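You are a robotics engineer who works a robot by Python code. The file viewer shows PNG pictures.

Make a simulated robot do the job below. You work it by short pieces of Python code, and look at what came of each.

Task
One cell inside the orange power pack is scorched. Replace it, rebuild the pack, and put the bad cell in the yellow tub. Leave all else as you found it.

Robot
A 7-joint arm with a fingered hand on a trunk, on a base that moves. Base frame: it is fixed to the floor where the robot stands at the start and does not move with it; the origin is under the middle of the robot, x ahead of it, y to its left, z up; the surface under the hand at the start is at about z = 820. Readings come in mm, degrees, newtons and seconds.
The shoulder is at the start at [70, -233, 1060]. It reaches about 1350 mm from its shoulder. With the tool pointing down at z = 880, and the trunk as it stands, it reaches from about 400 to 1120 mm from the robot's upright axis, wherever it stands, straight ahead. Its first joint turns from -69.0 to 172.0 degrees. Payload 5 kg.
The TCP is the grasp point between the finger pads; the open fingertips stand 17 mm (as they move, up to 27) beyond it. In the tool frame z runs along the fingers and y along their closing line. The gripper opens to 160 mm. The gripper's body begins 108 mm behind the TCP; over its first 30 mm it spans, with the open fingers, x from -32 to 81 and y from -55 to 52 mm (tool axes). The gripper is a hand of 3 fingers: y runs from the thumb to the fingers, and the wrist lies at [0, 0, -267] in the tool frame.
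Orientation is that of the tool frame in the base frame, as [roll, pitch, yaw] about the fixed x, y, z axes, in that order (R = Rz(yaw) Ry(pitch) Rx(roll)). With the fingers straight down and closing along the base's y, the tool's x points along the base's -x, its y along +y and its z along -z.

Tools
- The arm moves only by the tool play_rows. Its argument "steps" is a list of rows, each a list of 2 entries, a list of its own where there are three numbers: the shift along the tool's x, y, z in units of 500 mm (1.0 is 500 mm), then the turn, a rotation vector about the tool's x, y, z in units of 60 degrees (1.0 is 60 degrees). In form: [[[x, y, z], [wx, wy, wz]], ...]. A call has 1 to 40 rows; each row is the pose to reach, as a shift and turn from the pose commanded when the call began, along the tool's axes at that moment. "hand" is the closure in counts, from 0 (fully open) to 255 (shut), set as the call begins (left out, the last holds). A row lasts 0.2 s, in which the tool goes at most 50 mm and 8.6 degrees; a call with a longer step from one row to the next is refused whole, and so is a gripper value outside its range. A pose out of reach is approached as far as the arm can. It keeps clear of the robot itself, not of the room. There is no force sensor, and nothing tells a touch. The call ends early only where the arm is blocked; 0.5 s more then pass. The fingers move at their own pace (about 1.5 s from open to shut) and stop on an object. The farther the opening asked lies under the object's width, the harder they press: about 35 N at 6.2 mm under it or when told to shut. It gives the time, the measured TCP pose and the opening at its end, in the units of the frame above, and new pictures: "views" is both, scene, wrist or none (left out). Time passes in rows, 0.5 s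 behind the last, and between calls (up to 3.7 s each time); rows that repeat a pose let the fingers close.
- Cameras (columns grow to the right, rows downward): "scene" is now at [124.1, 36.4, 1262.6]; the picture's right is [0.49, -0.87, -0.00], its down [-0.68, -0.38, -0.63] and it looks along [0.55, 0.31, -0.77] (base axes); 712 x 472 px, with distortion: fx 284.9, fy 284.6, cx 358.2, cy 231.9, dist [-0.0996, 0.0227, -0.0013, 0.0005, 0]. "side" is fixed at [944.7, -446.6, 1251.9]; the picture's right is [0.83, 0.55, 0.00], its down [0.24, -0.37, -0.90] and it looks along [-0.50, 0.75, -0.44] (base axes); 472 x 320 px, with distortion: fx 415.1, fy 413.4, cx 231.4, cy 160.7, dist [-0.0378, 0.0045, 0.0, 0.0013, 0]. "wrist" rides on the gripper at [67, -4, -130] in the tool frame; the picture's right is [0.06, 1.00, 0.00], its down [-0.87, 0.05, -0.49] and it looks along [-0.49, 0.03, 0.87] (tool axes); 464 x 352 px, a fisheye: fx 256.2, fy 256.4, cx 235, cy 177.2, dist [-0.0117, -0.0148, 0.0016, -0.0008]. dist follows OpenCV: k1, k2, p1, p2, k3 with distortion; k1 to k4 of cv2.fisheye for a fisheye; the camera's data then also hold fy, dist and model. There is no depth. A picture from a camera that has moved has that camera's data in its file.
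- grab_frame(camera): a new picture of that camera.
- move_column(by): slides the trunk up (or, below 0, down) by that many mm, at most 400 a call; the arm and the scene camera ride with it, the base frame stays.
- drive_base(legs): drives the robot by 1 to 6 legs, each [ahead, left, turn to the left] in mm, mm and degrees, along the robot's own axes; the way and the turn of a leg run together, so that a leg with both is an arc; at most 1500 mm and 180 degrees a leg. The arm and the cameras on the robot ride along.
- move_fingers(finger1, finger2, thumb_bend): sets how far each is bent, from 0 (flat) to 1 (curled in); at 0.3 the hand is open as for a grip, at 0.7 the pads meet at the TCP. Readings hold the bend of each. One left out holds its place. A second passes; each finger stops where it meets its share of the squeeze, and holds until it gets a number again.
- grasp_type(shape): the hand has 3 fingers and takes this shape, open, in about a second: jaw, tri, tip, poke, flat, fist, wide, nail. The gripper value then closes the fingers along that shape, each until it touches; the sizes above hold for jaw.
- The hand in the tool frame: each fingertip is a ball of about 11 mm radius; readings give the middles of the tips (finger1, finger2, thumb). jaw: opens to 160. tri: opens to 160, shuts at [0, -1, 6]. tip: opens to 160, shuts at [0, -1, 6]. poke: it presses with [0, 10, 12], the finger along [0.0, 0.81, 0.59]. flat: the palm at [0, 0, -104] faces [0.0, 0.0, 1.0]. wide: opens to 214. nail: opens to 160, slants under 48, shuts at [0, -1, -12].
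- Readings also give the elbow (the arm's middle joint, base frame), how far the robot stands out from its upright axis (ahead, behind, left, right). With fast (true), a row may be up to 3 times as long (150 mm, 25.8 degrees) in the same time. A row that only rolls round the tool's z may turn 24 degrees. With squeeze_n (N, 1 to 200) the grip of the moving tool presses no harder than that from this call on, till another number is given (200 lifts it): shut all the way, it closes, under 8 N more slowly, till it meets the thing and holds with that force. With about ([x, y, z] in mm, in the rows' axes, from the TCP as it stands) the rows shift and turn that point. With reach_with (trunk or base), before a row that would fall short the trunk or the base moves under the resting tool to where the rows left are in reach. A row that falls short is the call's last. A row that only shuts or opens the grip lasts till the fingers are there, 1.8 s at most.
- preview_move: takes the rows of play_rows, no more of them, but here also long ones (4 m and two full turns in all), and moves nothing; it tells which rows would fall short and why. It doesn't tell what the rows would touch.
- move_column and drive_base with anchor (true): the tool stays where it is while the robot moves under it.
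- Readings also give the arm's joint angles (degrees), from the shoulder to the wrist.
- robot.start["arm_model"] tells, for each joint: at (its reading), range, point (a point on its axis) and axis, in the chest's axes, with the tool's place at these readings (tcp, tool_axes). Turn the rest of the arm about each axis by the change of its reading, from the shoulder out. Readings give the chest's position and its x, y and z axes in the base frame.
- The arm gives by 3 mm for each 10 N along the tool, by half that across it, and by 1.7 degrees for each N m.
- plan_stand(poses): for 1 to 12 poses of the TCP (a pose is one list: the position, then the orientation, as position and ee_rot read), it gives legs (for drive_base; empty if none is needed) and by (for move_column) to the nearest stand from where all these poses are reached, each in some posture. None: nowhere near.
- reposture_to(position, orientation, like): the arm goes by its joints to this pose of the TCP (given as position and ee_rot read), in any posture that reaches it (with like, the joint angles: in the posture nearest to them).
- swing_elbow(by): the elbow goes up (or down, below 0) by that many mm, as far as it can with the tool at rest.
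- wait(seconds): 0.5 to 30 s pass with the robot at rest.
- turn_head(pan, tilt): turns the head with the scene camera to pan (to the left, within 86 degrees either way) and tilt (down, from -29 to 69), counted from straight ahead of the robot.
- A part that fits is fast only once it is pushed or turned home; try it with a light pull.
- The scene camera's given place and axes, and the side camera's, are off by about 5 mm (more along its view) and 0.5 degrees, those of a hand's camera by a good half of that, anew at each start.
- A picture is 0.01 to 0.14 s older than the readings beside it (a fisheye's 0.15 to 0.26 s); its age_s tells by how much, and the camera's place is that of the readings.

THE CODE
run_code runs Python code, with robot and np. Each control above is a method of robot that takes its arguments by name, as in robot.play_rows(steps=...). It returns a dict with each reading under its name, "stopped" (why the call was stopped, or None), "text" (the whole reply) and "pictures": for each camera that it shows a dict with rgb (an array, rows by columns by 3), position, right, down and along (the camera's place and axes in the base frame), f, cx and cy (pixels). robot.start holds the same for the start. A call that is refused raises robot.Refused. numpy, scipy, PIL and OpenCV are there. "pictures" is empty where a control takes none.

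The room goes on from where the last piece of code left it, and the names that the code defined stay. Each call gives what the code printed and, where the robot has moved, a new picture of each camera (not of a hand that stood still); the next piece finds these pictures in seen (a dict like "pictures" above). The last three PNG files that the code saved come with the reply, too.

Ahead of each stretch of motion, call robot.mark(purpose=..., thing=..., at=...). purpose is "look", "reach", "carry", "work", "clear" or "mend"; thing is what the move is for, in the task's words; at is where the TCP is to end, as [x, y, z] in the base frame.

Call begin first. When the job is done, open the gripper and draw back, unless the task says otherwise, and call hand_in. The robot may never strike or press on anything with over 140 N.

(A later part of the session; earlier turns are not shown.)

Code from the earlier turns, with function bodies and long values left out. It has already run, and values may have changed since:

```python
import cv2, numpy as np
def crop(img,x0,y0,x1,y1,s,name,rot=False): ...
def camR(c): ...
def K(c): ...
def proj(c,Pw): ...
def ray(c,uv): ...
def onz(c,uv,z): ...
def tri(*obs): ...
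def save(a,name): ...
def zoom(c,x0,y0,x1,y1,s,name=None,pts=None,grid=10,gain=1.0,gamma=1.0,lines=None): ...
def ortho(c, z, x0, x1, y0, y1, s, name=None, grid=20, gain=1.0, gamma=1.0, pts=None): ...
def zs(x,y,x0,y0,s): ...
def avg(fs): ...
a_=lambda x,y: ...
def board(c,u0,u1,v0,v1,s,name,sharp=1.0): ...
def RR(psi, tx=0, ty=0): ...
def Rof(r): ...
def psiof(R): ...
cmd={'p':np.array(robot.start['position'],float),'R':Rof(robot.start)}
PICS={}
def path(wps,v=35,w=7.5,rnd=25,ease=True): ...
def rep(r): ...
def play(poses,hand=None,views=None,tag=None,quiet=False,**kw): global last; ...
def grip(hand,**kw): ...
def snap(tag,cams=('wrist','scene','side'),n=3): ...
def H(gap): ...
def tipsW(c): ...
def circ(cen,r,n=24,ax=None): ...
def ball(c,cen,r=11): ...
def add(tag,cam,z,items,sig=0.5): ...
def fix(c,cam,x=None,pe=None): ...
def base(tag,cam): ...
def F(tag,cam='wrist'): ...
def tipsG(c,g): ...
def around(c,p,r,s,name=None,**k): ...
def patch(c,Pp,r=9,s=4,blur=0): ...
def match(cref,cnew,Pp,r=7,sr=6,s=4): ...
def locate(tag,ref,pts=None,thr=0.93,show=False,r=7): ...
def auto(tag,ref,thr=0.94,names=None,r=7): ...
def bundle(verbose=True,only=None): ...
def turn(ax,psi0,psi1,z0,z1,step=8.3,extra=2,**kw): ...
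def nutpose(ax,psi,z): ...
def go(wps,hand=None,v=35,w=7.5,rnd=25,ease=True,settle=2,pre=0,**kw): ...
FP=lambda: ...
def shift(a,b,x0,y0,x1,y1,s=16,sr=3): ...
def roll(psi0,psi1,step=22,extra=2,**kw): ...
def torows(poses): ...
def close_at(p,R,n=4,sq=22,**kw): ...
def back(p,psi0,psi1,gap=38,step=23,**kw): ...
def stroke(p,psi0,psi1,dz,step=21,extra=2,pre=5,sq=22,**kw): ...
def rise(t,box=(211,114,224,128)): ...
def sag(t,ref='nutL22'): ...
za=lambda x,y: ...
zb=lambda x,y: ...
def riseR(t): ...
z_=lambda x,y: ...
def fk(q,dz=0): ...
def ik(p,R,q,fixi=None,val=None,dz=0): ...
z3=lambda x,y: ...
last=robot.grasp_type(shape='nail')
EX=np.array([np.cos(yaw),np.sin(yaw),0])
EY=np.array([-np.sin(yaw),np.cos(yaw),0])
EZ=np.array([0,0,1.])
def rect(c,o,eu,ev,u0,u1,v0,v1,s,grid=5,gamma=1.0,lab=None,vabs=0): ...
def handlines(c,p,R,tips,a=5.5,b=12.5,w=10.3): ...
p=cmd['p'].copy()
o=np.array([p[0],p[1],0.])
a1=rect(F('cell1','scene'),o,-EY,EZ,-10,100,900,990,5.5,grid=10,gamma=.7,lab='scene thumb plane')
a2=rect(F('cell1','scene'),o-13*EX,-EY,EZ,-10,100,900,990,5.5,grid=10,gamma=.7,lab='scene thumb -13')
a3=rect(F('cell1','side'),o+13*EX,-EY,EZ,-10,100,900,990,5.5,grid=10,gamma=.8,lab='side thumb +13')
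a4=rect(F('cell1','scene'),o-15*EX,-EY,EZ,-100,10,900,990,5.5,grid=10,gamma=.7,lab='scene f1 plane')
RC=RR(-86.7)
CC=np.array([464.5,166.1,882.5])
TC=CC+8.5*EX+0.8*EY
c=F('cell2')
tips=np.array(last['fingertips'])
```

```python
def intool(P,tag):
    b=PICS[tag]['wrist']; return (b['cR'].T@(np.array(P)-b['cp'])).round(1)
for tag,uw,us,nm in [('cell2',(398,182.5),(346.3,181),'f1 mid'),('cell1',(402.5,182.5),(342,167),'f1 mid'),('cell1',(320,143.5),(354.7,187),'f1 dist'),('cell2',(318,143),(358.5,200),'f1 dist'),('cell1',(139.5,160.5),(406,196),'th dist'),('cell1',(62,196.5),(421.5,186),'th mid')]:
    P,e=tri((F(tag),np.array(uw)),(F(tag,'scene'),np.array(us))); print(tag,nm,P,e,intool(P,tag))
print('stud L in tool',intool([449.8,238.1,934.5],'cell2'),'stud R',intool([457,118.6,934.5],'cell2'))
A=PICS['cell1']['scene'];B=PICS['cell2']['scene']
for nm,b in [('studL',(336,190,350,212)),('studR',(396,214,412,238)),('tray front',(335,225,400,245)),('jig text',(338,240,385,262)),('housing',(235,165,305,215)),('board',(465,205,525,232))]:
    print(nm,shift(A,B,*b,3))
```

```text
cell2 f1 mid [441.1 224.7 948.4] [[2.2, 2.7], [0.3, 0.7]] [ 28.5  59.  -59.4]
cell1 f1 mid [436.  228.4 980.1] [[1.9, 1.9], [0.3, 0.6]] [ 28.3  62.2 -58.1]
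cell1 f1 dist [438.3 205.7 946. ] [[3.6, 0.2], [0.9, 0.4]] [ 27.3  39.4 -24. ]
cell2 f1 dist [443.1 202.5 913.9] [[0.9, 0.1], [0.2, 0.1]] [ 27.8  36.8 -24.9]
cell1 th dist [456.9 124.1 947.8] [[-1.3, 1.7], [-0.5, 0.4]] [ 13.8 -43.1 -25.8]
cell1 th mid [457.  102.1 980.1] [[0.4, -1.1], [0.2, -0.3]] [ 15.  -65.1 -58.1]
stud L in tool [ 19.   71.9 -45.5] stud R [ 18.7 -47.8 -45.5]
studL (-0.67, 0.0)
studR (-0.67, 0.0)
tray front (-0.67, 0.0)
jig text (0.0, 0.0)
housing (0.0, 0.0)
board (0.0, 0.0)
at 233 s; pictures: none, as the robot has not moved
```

```python
c=F('cell2')
o=np.array([464.5,166.1,882.5])
a=rect(c,o,-EY,EX,-35,35,-38,15,14,grid=5,gamma=0.65,lab='cell2 top; right=-EY up=+EX')
save(a,'a.png')
a=rect(F('cell1'),o,-EY,EX,-35,35,-38,15,14,grid=5,gamma=0.65,lab='cell1 top; right=-EY up=+EX')
save(a,'b.png')
```

```text
at 233 s; pictures: a.png, b.png
```

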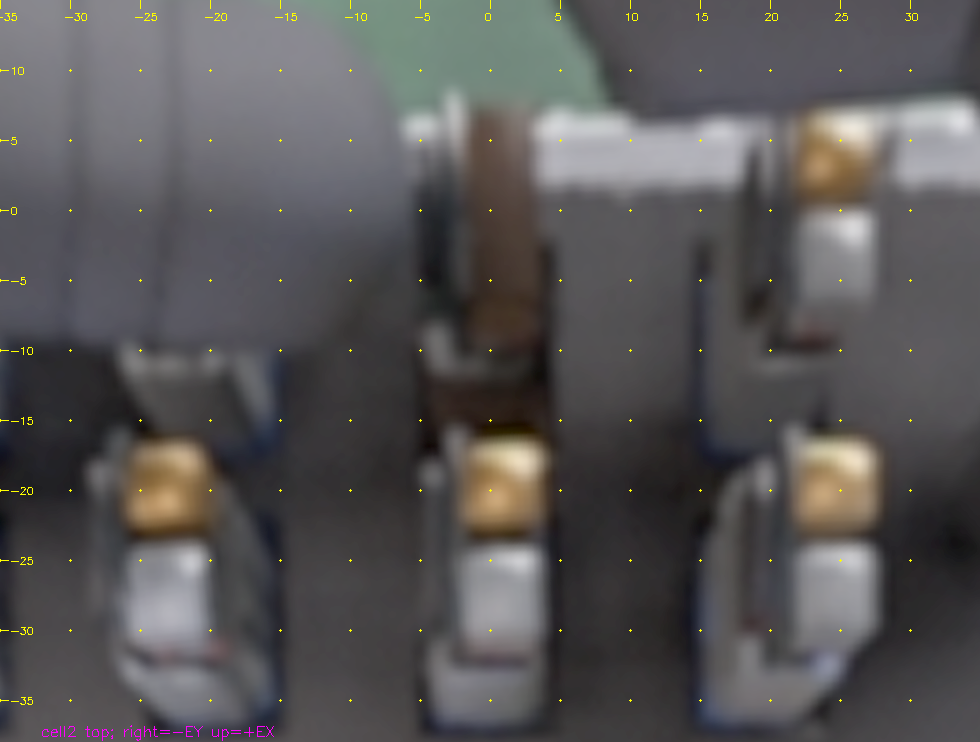

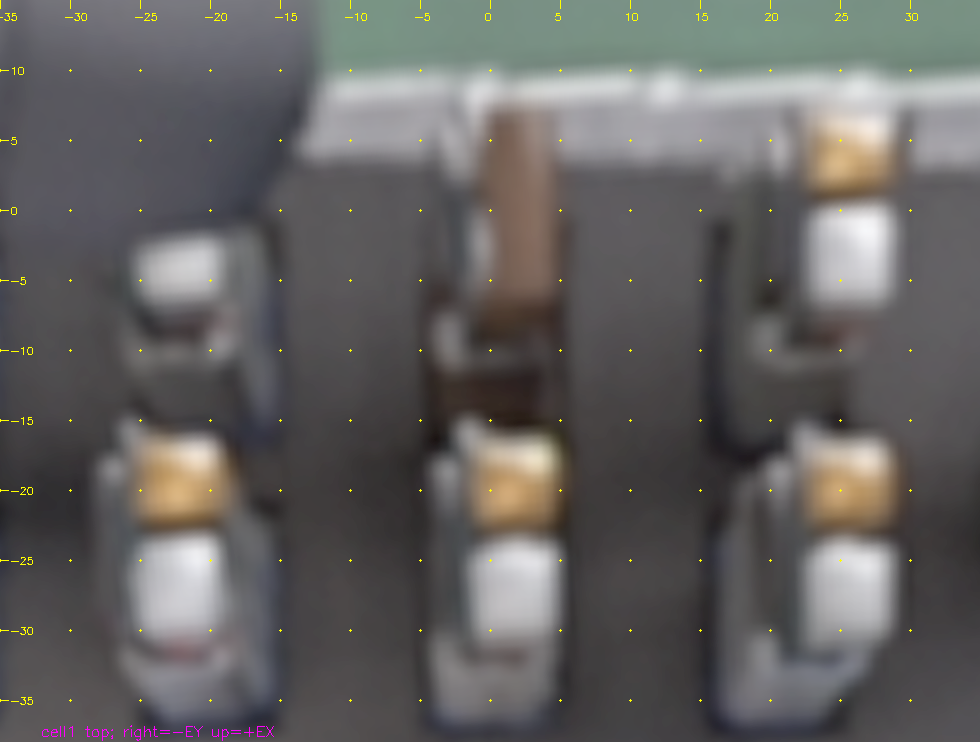

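```python
RC2=RR(-86.7,-3,4)
TC=np.array([472.5,167.5,879.0])
go([(TC+[0,0,7],RC2,4),(TC,RC2,4)],hand=H(4.4),rnd=2,w=3,settle=3,tag='celldown2')
w_,s_,d_=snap('cell3')
c=F('cell3'); tips=np.array(last['fingertips'])
zoom(c,130,90,330,240,5,'a.png',gamma=0.7)
around(F('cell3','scene'),[468,168,900],45,10,'b.png',gamma=0.7)
around(F('cell3','side'),[468,168,890],35,12,'c.png',gamma=0.8)
A=PICS['cell2']['scene'];B=PICS['cell3']['scene']
for nm,b in [('studL',(336,195,350,212)),('studR',(396,220,412,238)),('tray front',(335,225,400,245)),('jig text',(338,240,385,262))]:
    print(nm,shift(A,B,*b,3))
```

```text
t 234.8 pos [472.3, 168.7, 879.7] psi -87.0 err [-0.2  1.2  0.7] [ 0.  -0.1 -0.2] gap 4.4 tips [[15.2, 11.5, -12.6], [-15.0, 11.5, -11.6], [0.1, -13.8, -13.4]] J [122.7, 6.9, -98.6, 121.9, -63.7, 27.1, 116.3]  
studL (0.0, 0.33)
studR (-0.67, 0.67)
tray front (-0.33, 0.33)
jig text (-0.67, 0.0)
at 235 s; pictures: scene, wrist, side, a.png, b.png, c.png
```

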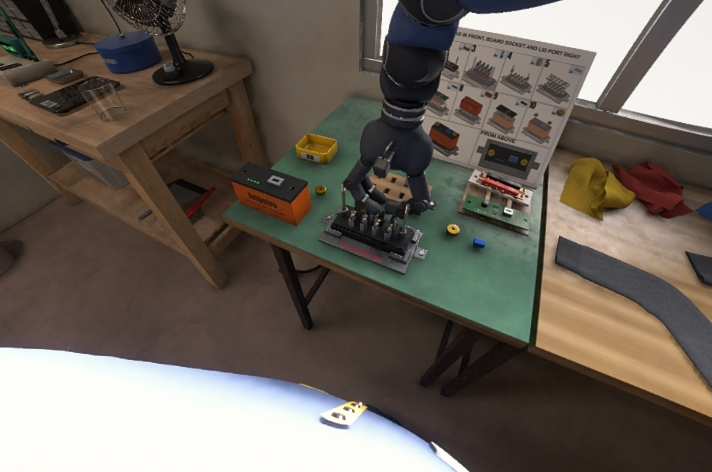

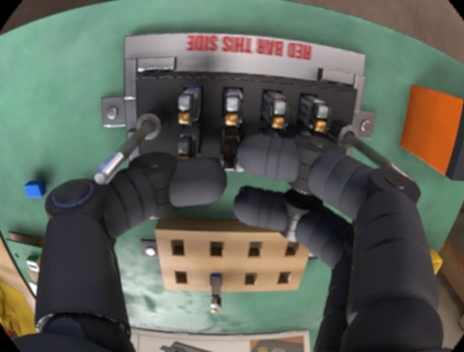

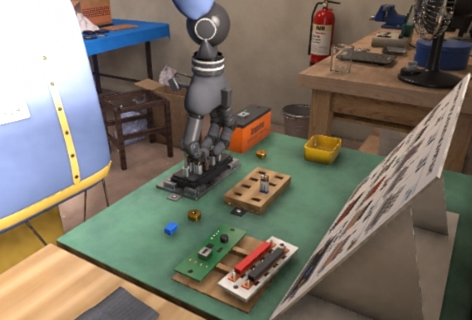

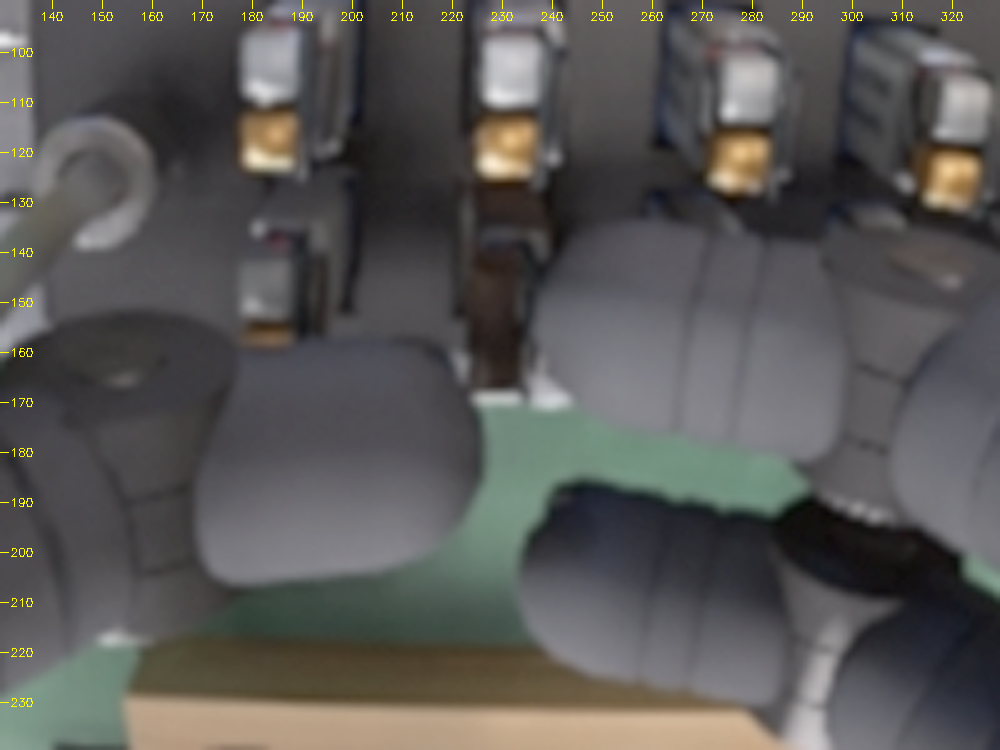

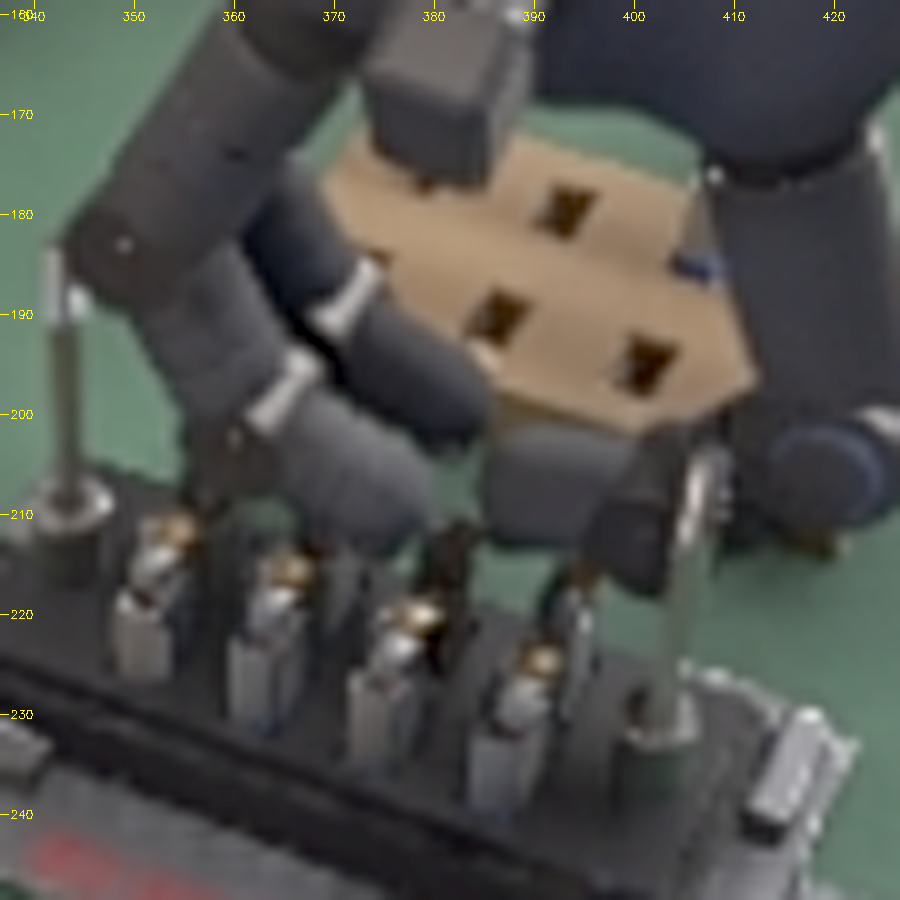

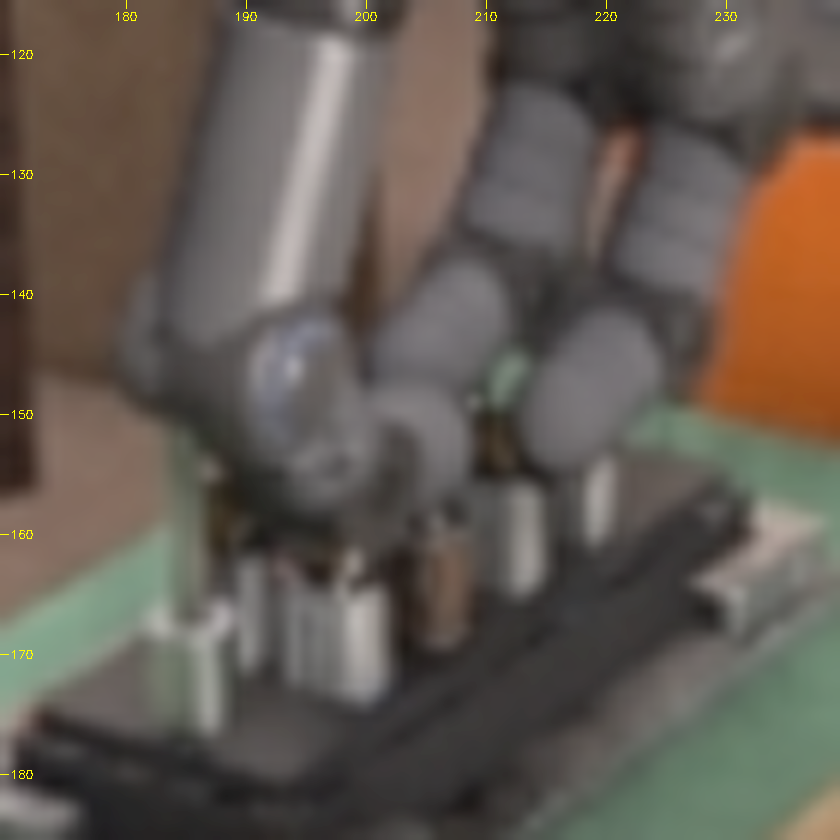

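```python
for tag,uw,us,nm in [('cell3',(218,159),(387.3,212.8),'th corner'),('cell3',(247,137),(376,213.6),'f1 corner'),('cell2',(214.5,158.5),(388.3,209.5),'th corner'),('cell2',(251,136.5),(374,210.6),'f1 corner'),('cell1',(206,158.5),(391,198),'th corner'),('cell1',(258,136.5),(372,198.3),'f1 corner')]:
    P,e=tri((F(tag),np.array(uw)),(F(tag,'scene'),np.array(us))); print(tag,nm,P,e,intool(P,tag),PICS[tag]['wrist']['tips'][[0,2]].tolist())
for uw,us in [((230.5,119),(378,220)),((277.5,122.5),(365.5,215.5)),((319.5,125.5),(354,211.3)),((183.5,118),(390.5,224.5))]:
    print(tri((F('cell3'),np.array(uw)),(F('cell3','scene'),np.array(us))))
```

```text
cell3 th corner [468.8 158.2 879.9] [[-2.6, 1.4], [-0.9, 0.1]] [ 4.3 -9.  -1.1] [[15.2, 11.5, -12.6], [0.1, -13.8, -13.4]]
cell3 f1 corner [452.1 172.2 886.6] [[-0.7, 0.2], [-0.2, -0.0]] [20.6  6.2 -5.9] [[15.2, 11.5, -12.6], [0.1, -13.8, -13.4]]
cell2 th corner [469.8 156.7 888.4] [[-1.5, 1.2], [-0.6, 0.2]] [  3.7 -10.5   0.6] [[14.8, 13.6, -11.3], [0.0, -15.8, -13.1]]
cell2 f1 corner [451.7 175.3 893.2] [[1.0, -0.4], [0.3, -0.0]] [20.7  9.1 -4.2] [[14.8, 13.6, -11.3], [0.0, -15.8, -13.1]]
cell1 th corner [464.7 152.6 923.5] [[-2.1, 1.7], [-0.8, 0.3]] [  4.2 -15.2  -1.5] [[15.3, 18.5, -11.9], [-0.1, -19.9, -13.5]]
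cell1 f1 corner [446.5 178.7 926.6] [[-0.3, 0.1], [-0.1, 0.0]] [20.8 12.  -4.6] [[15.3, 18.5, -11.9], [-0.1, -19.9, -13.5]]
(array([445.1, 163.7, 880.6]), [[0.2, -0.1], [0.0, 0.0]])
(array([444. , 188.5, 880.4]), [[0.6, -0.0], [0.2, 0.1]])
(array([442.2, 211.8, 881.3]), [[0.4, 0.1], [0.1, 0.1]])
(array([446.9, 139.7, 879.9]), [[0.1, -0.0], [0.0, -0.0]])
at 235 s; pictures: none, as the robot has not moved
```

```python
TC=np.array([472.3,167.4,876.5])
go([(TC,RC2,3)],settle=2,tag='celldown3')
w_,s_,d_=snap('cell4')
c=F('cell4')
zoom(c,130,90,330,240,5,'a.png',gamma=0.7)
around(F('cell4','scene'),[468,168,900],45,10,'b.png',gamma=0.7)
P3={'a':[445.1,163.7,881],'b':[444,188.5,881],'c':[442.2,211.8,881],'d':[446.9,139.7,881]}
for t in ('cell3','cell4'):
    print(t,[ (k,match(F('cell3'),F(t),np.array(v,float),r=7)) for k,v in P3.items()])
```

```text
t 235.9 pos [473.6, 169.1, 878.2] psi -86.9 err [1.3 1.7 1.7] [-0.09 -0.2  -0.1 ] gap 4.8 tips [[15.2, 11.5, -12.6], [-15.0, 11.5, -11.6], [-0.2, -13.5, -14.4]] J [122.6, 6.8, -98.7, 121.8, -63.8, 27.0, 116.2]  
cell3 [('a', (array([-0.00128266,  0.00000564,  0.        ]), np.float32(1.0))), ('b', (array([-0.00196613,  0.00022769,  0.        ]), np.float32(0.9999999))), ('c', (array([-0.00136397,  0.00032248,  0.        ]), np.float32(1.0))), ('d', (array([-0.00119857, -0.00091229,  0.        ]), np.float32(0.99999994)))]
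cell4 [('a', (array([-0.55538978,  0.01787174,  0.        ]), np.float32(0.9800181))), ('b', (array([-0.49173201, -0.15005553,  0.        ]), np.float32(0.9816658))), ('c', (array([-0.56431081, -0.33127291,  0.        ]), np.float32(0.9804637))), ('d', (array([-0.70397872,  0.20968572,  0.        ]), np.float32(0.98407125)))]
at 236 s; pictures: scene, wrist, side, a.png, b.png
```

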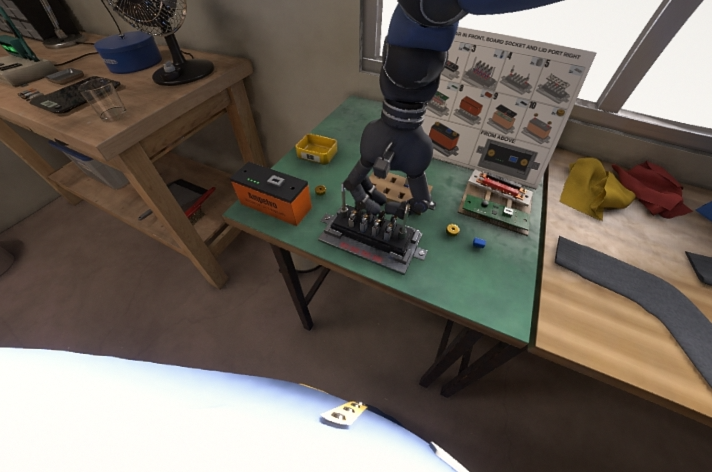

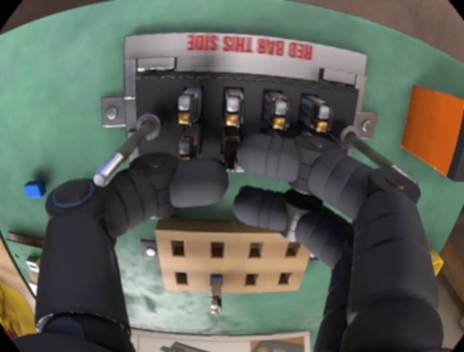

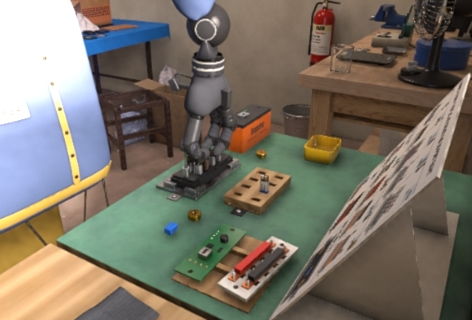

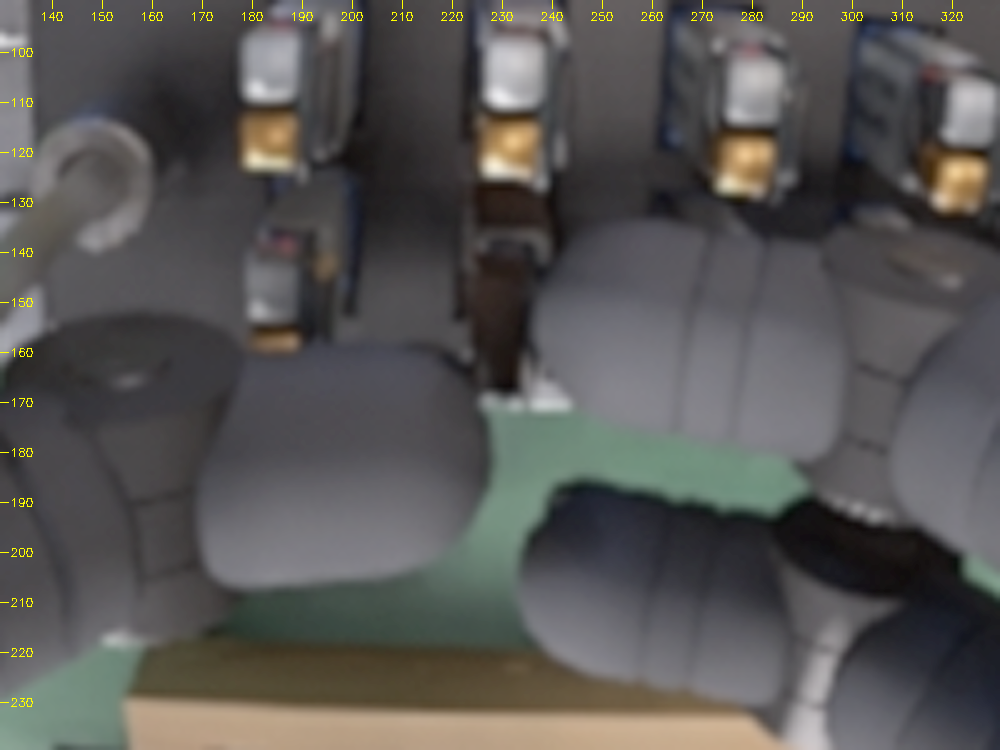

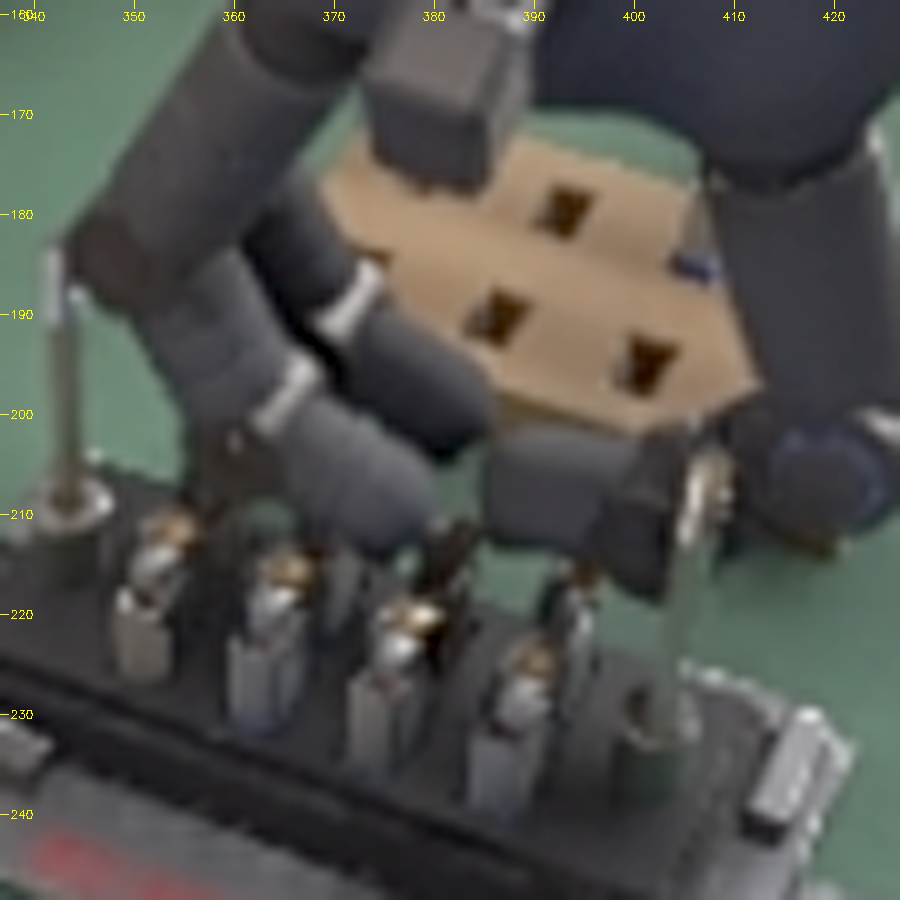

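```python
close_at(TC,RC2,n=4,sq=14,tag='cellgrip')
w_,s_,d_=snap('cell5')
c=F('cell5')
zoom(c,130,90,330,240,5,'a.png',gamma=0.7)
around(F('cell5','scene'),[468,168,900],45,10,'b.png',gamma=0.7)
print(last['bend'])
```

```text
t 237.4 pos [471.9, 165.9, 877.1] psi -86.9 err [-0.4 -1.5  0.6] [-0.09 -0.2  -0.1 ] gap 0.0 tips [[14.8, 3.8, -14.1], [-15.4, 4.9, -13.5], [0.2, -7.6, -15.1]] J [122.5, 6.9, -98.7, 122.0, -63.8, 26.9, 116.2]  
[0.77, 0.77, 0.86]
at 237 s; pictures: scene, wrist, side, a.png, b.png
```

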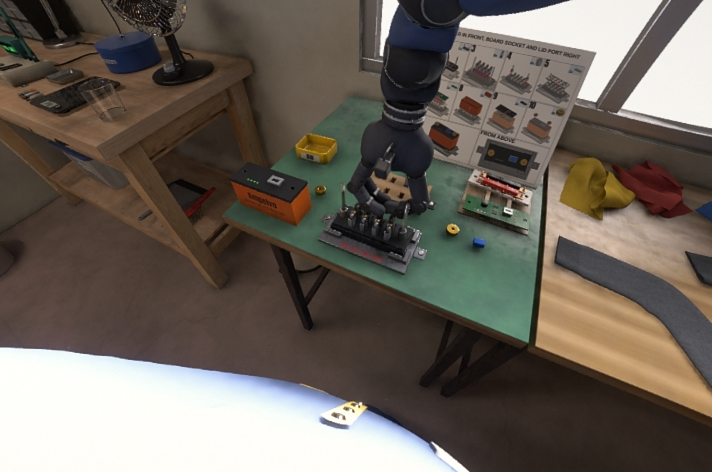

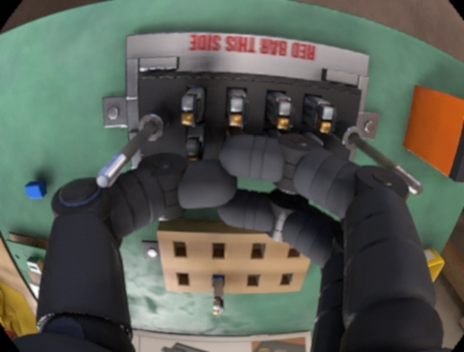

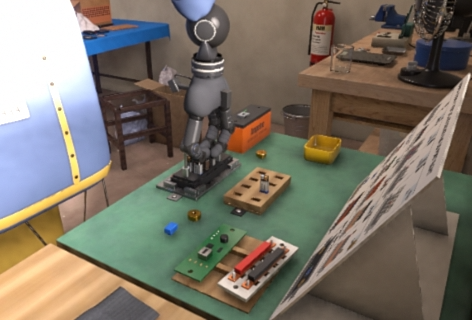

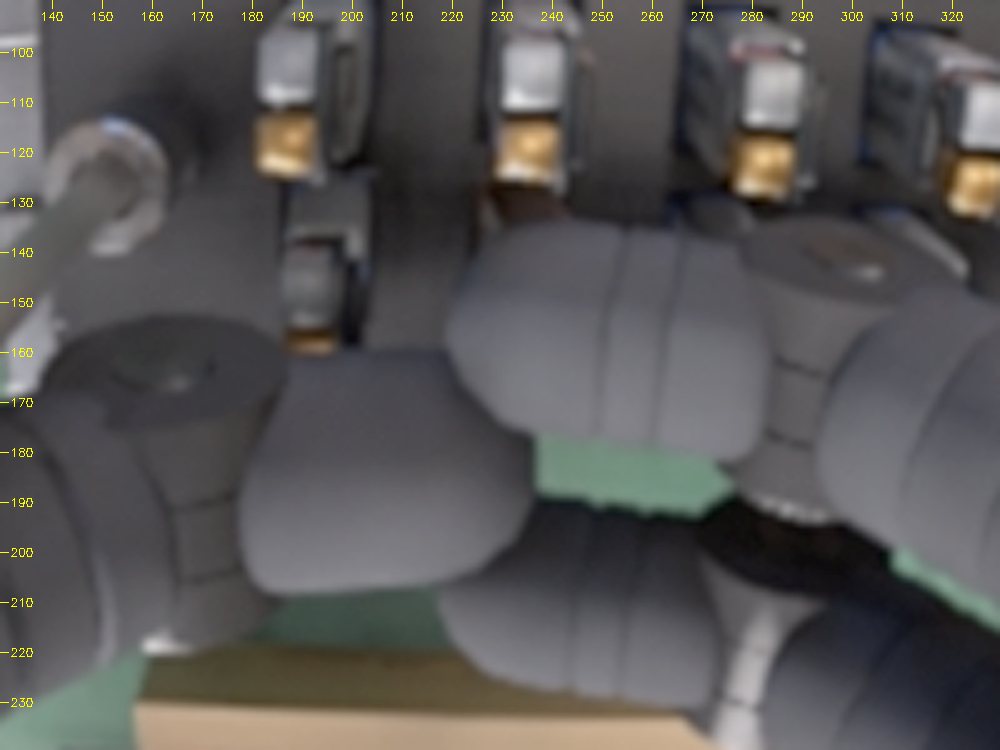

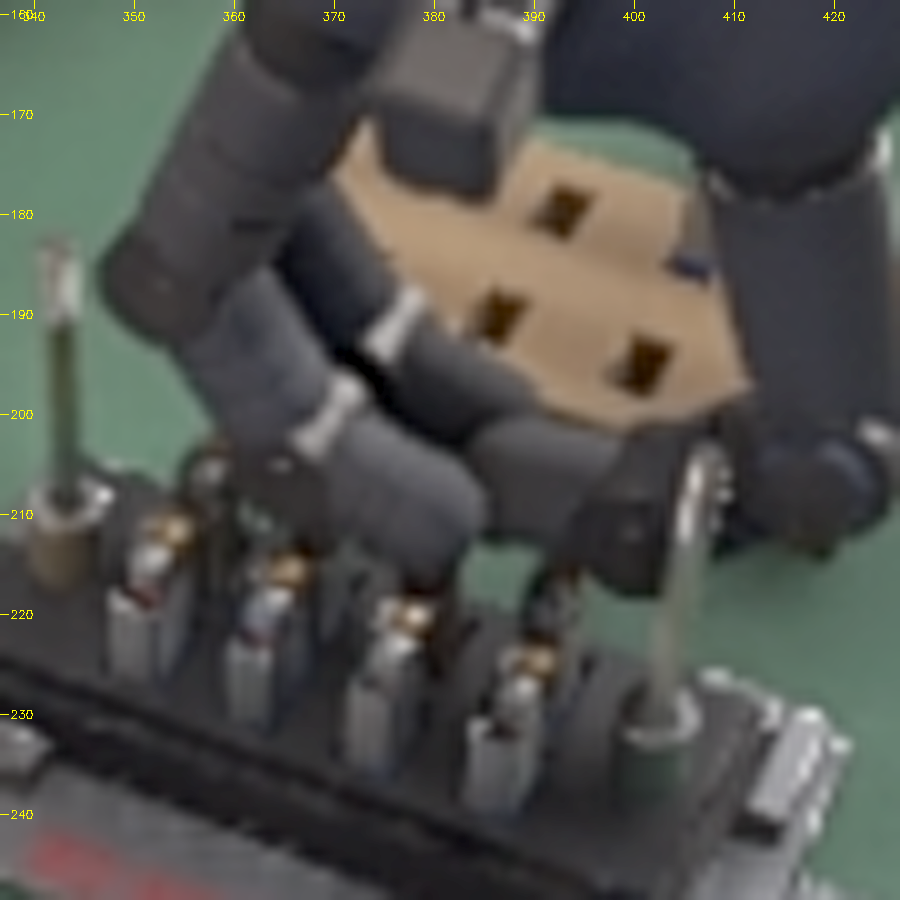

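```python
robot.mark(purpose="work",thing="scorched cell",at=[472.3,167.4,884.0])
go([(TC+[0,0,7.5],RC2,4)],settle=3,tag='celltry')
w_,s_,d_=snap('cell6')
c=F('cell6')
zoom(c,130,90,330,240,5,'a.png',gamma=0.7)
around(F('cell6','scene'),[468,168,890],35,12,'b.png',gamma=0.7)
around(F('cell6','side'),[468,168,880],25,16,'c.png',gamma=0.8)
print(last['bend'])
```

```text
t 238.7 pos [471.2, 168.9, 885.5] psi -86.9 err [-1.1  1.5  1.5] [-0.1 -0.1 -0.1] gap 0.0 tips [[14.8, 4.5, -13.3], [-14.9, 5.1, -13.6], [0.2, -7.1, -13.3]] J [122.9, 7.1, -98.2, 121.8, -64.0, 27.6, 116.1]  
[0.76, 0.77, 0.84]
at 243 s; pictures: scene, wrist, side, a.png, b.png, c.png
```

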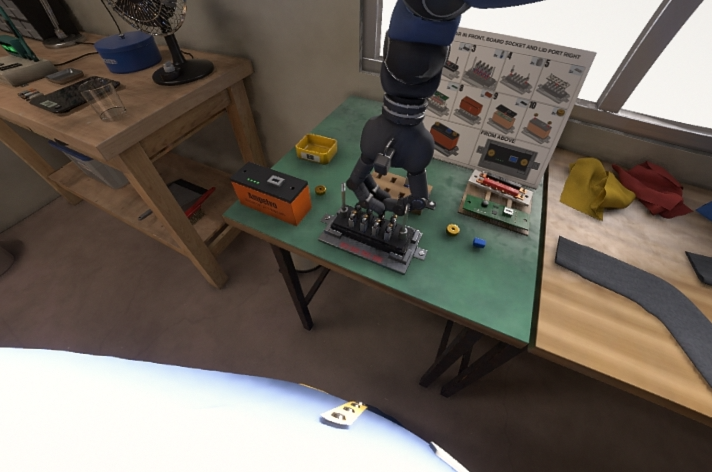

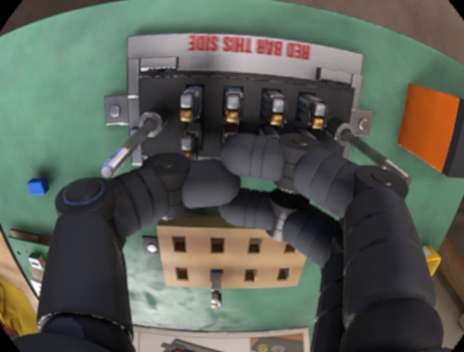

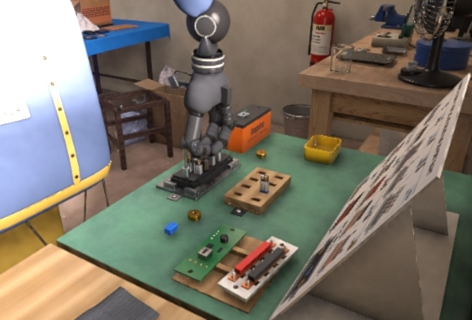

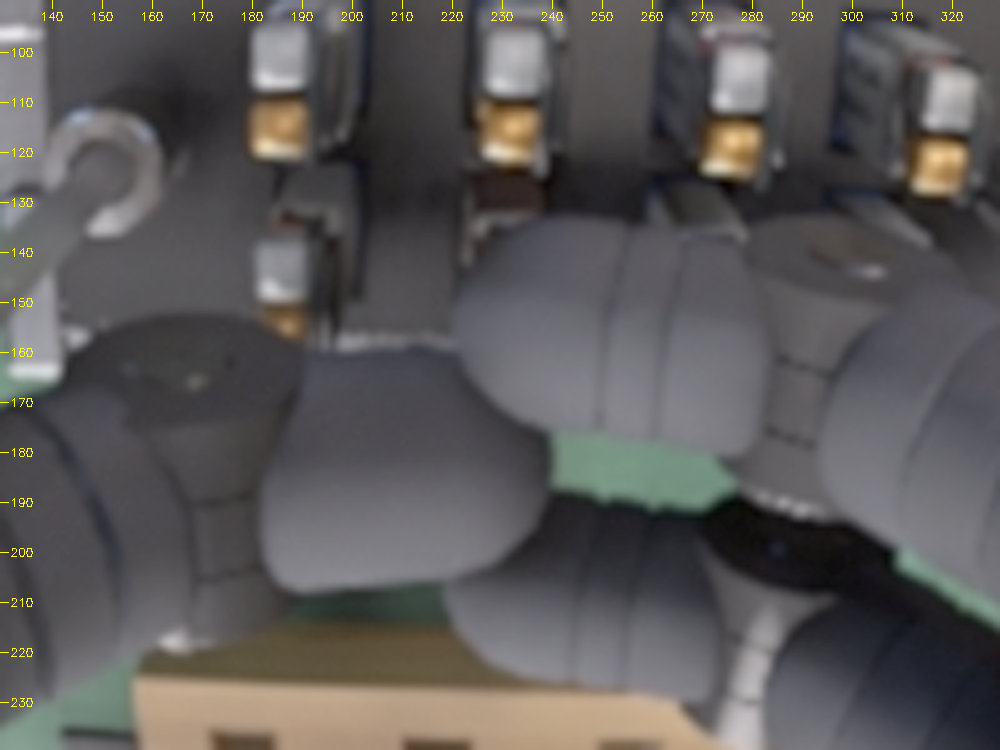

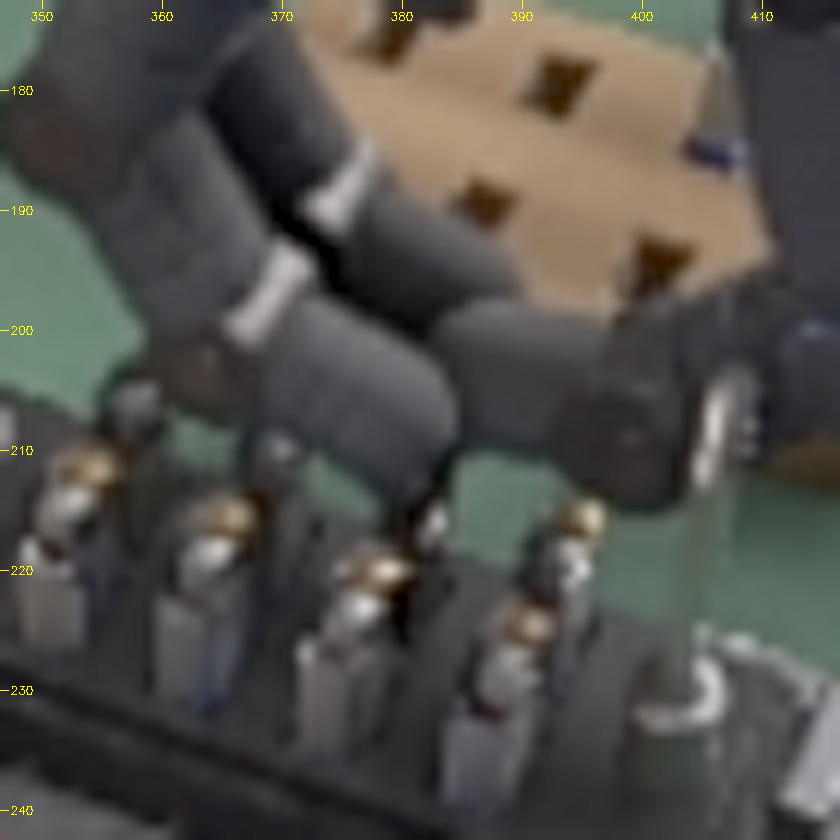

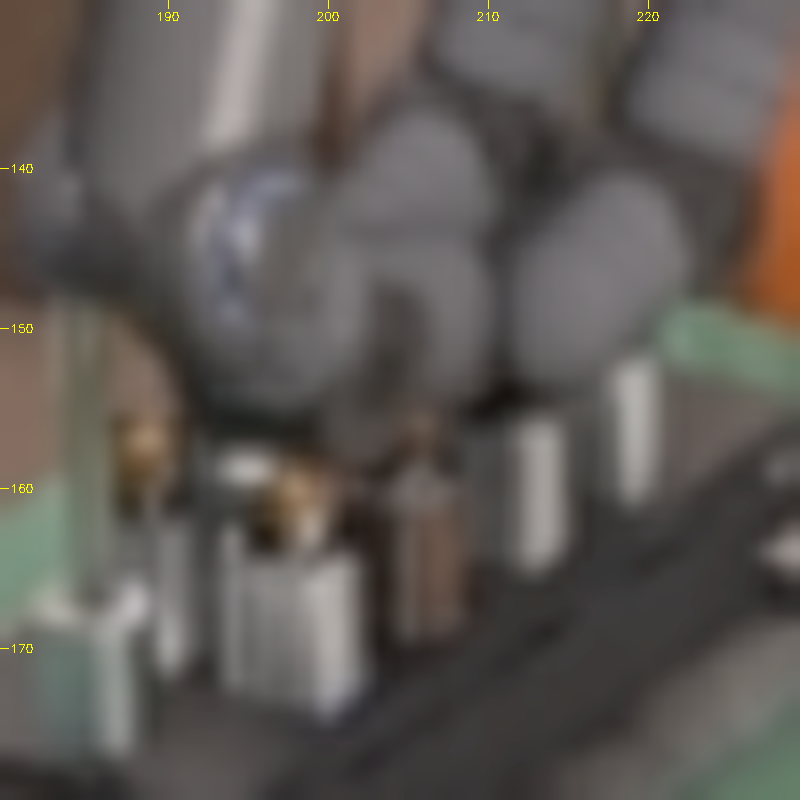

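```python
RC3=RR(-86.7,-1,0)
CC=np.array([464.5,166.5,880.5])
TC=CC+12*EX+1.1*EY; TC[2]=876.0
print(TC)
robot.mark(purpose="mend",thing="scorched cell",at=TC.round(1).tolist())
go([(TC+[0,0,7.5],RC3,4)],hand=249,w=3,settle=4,tag='cellhover')
w_,s_,d_=snap('cell7')
c=F('cell7'); tips=np.array(last['fingertips'])
zoom(c,130,90,330,240,5,'a.png',gamma=0.7,lines=handlines(c,cmd['p'],cmd['R'],tips,a=6,b=11,w=8.4))
a=rect(c,CC,-EY,EX,-35,35,-38,15,14,grid=5,gamma=0.65,lab='cell7 top; right=-EY up=+EX'); save(a,'b.png')
around(F('cell7','scene'),[468,168,900],45,10,'c.png',gamma=0.7)
print(last['bend'])
```

```text
[476.41678137 168.28894432 876.        ]
t 245.2 pos [477.0, 169.4, 885.5] psi -86.9 err [0.6 1.1 2. ] [ 0.19  0.11 -0.2 ] gap 3.3 tips [[15.1, 12.4, -11.4], [-15.6, 11.6, -12.1], [0.1, -13.6, -12.8]] J [124.5, 5.2, -98.5, 122.2, -65.5, 25.5, 117.3]  
[0.73, 0.74, 0.61]
at 245 s; pictures: scene, wrist, side, a.png, b.png, c.png
```

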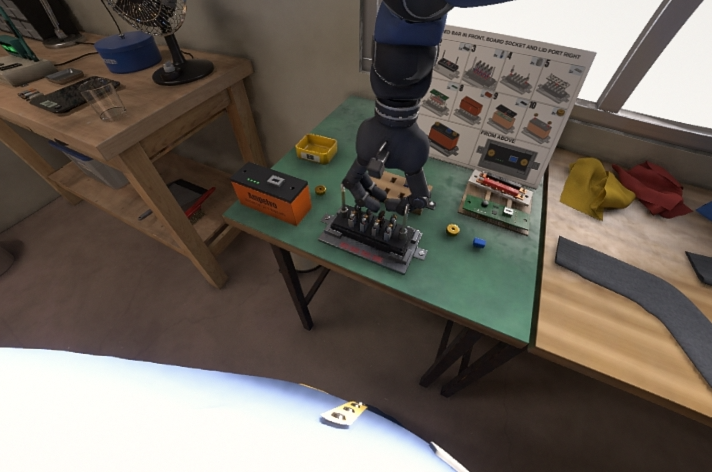

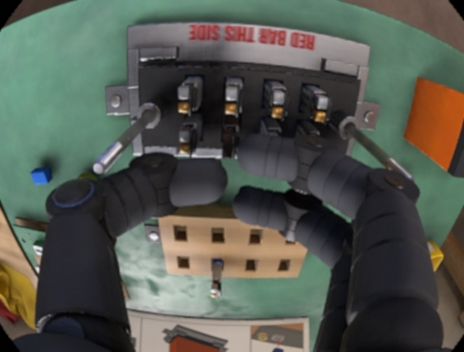

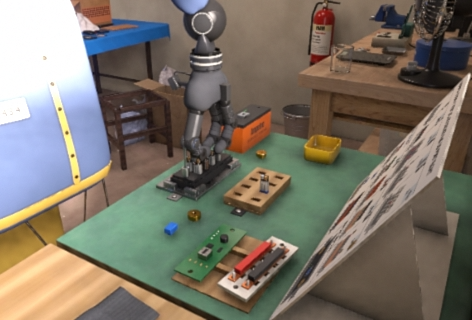

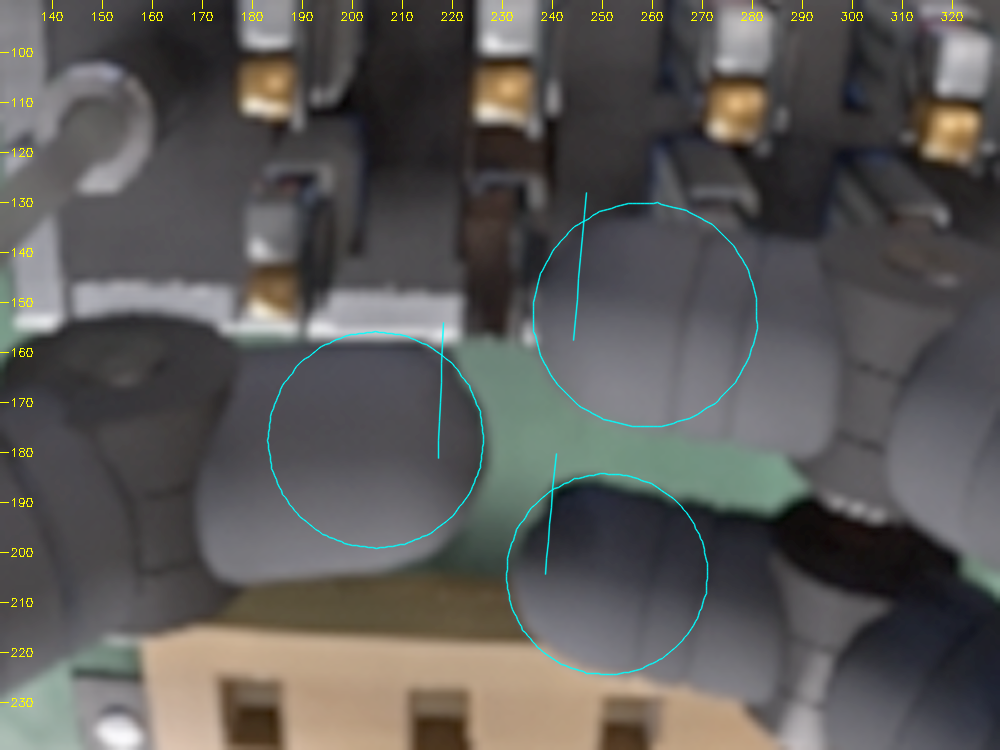

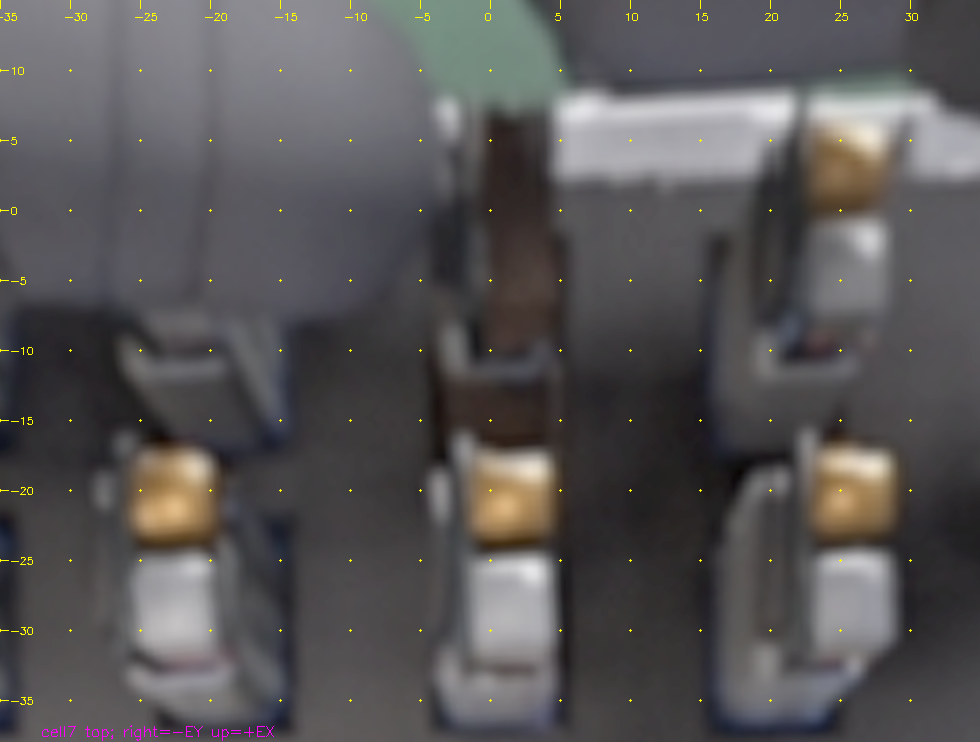

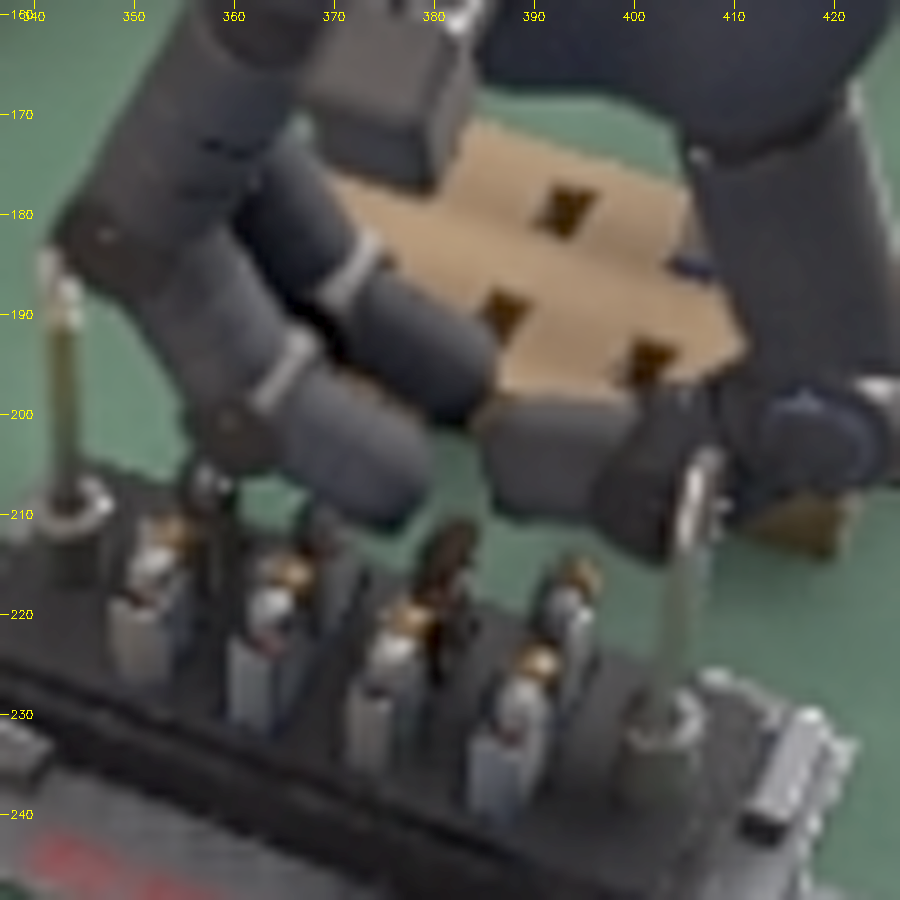

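```python
CC=np.array([464.0,165.95,880.5])
TC=CC+11.7*EX+0.9*EY; TC[2]=875.5
print(TC)
go([(TC,RC3,4)],settle=3,tag='celldown4')
w_,s_,d_=snap('cell8')
c=F('cell8'); tips=np.array(last['fingertips'])
zoom(c,130,90,330,240,5,'a.png',gamma=0.7)
around(F('cell8','scene'),[468,168,900],45,10,'c.png',gamma=0.7)
print(last['bend'])
x,cam=locate('cell8','cell7')
x,cam=locate('cell4','cell7')
x,cam=locate('cell3','cell7')
```

```text
[475.62879163 167.52200675 875.5       ]
t 246.9 pos [476.0, 168.5, 878.2] psi -86.9 err [0.4 1.  2.7] [ 0.19  0.21 -0.2 ] gap 3.5 tips [[14.4, 11.1, -11.4], [-15.6, 11.6, -12.1], [0.0, -14.0, -13.1]] J [123.9, 5.1, -98.7, 122.4, -65.4, 24.9, 117.4]  
[0.74, 0.74, 0.6]
TCP off cmd [0.73 0.44 2.92] rot [-0.09  0.49 -0.17] n 18 inl 13 
TCP off cmd [-0.17 -0.49  0.73] rot [-0.1  -0.56  0.15] n 16 inl 11 
TCP off cmd [-0.7  -0.3  -0.16] rot [-0.01 -0.42  0.18] n 16 inl 11
at 247 s; pictures: scene, wrist, side, a.png, c.png
```

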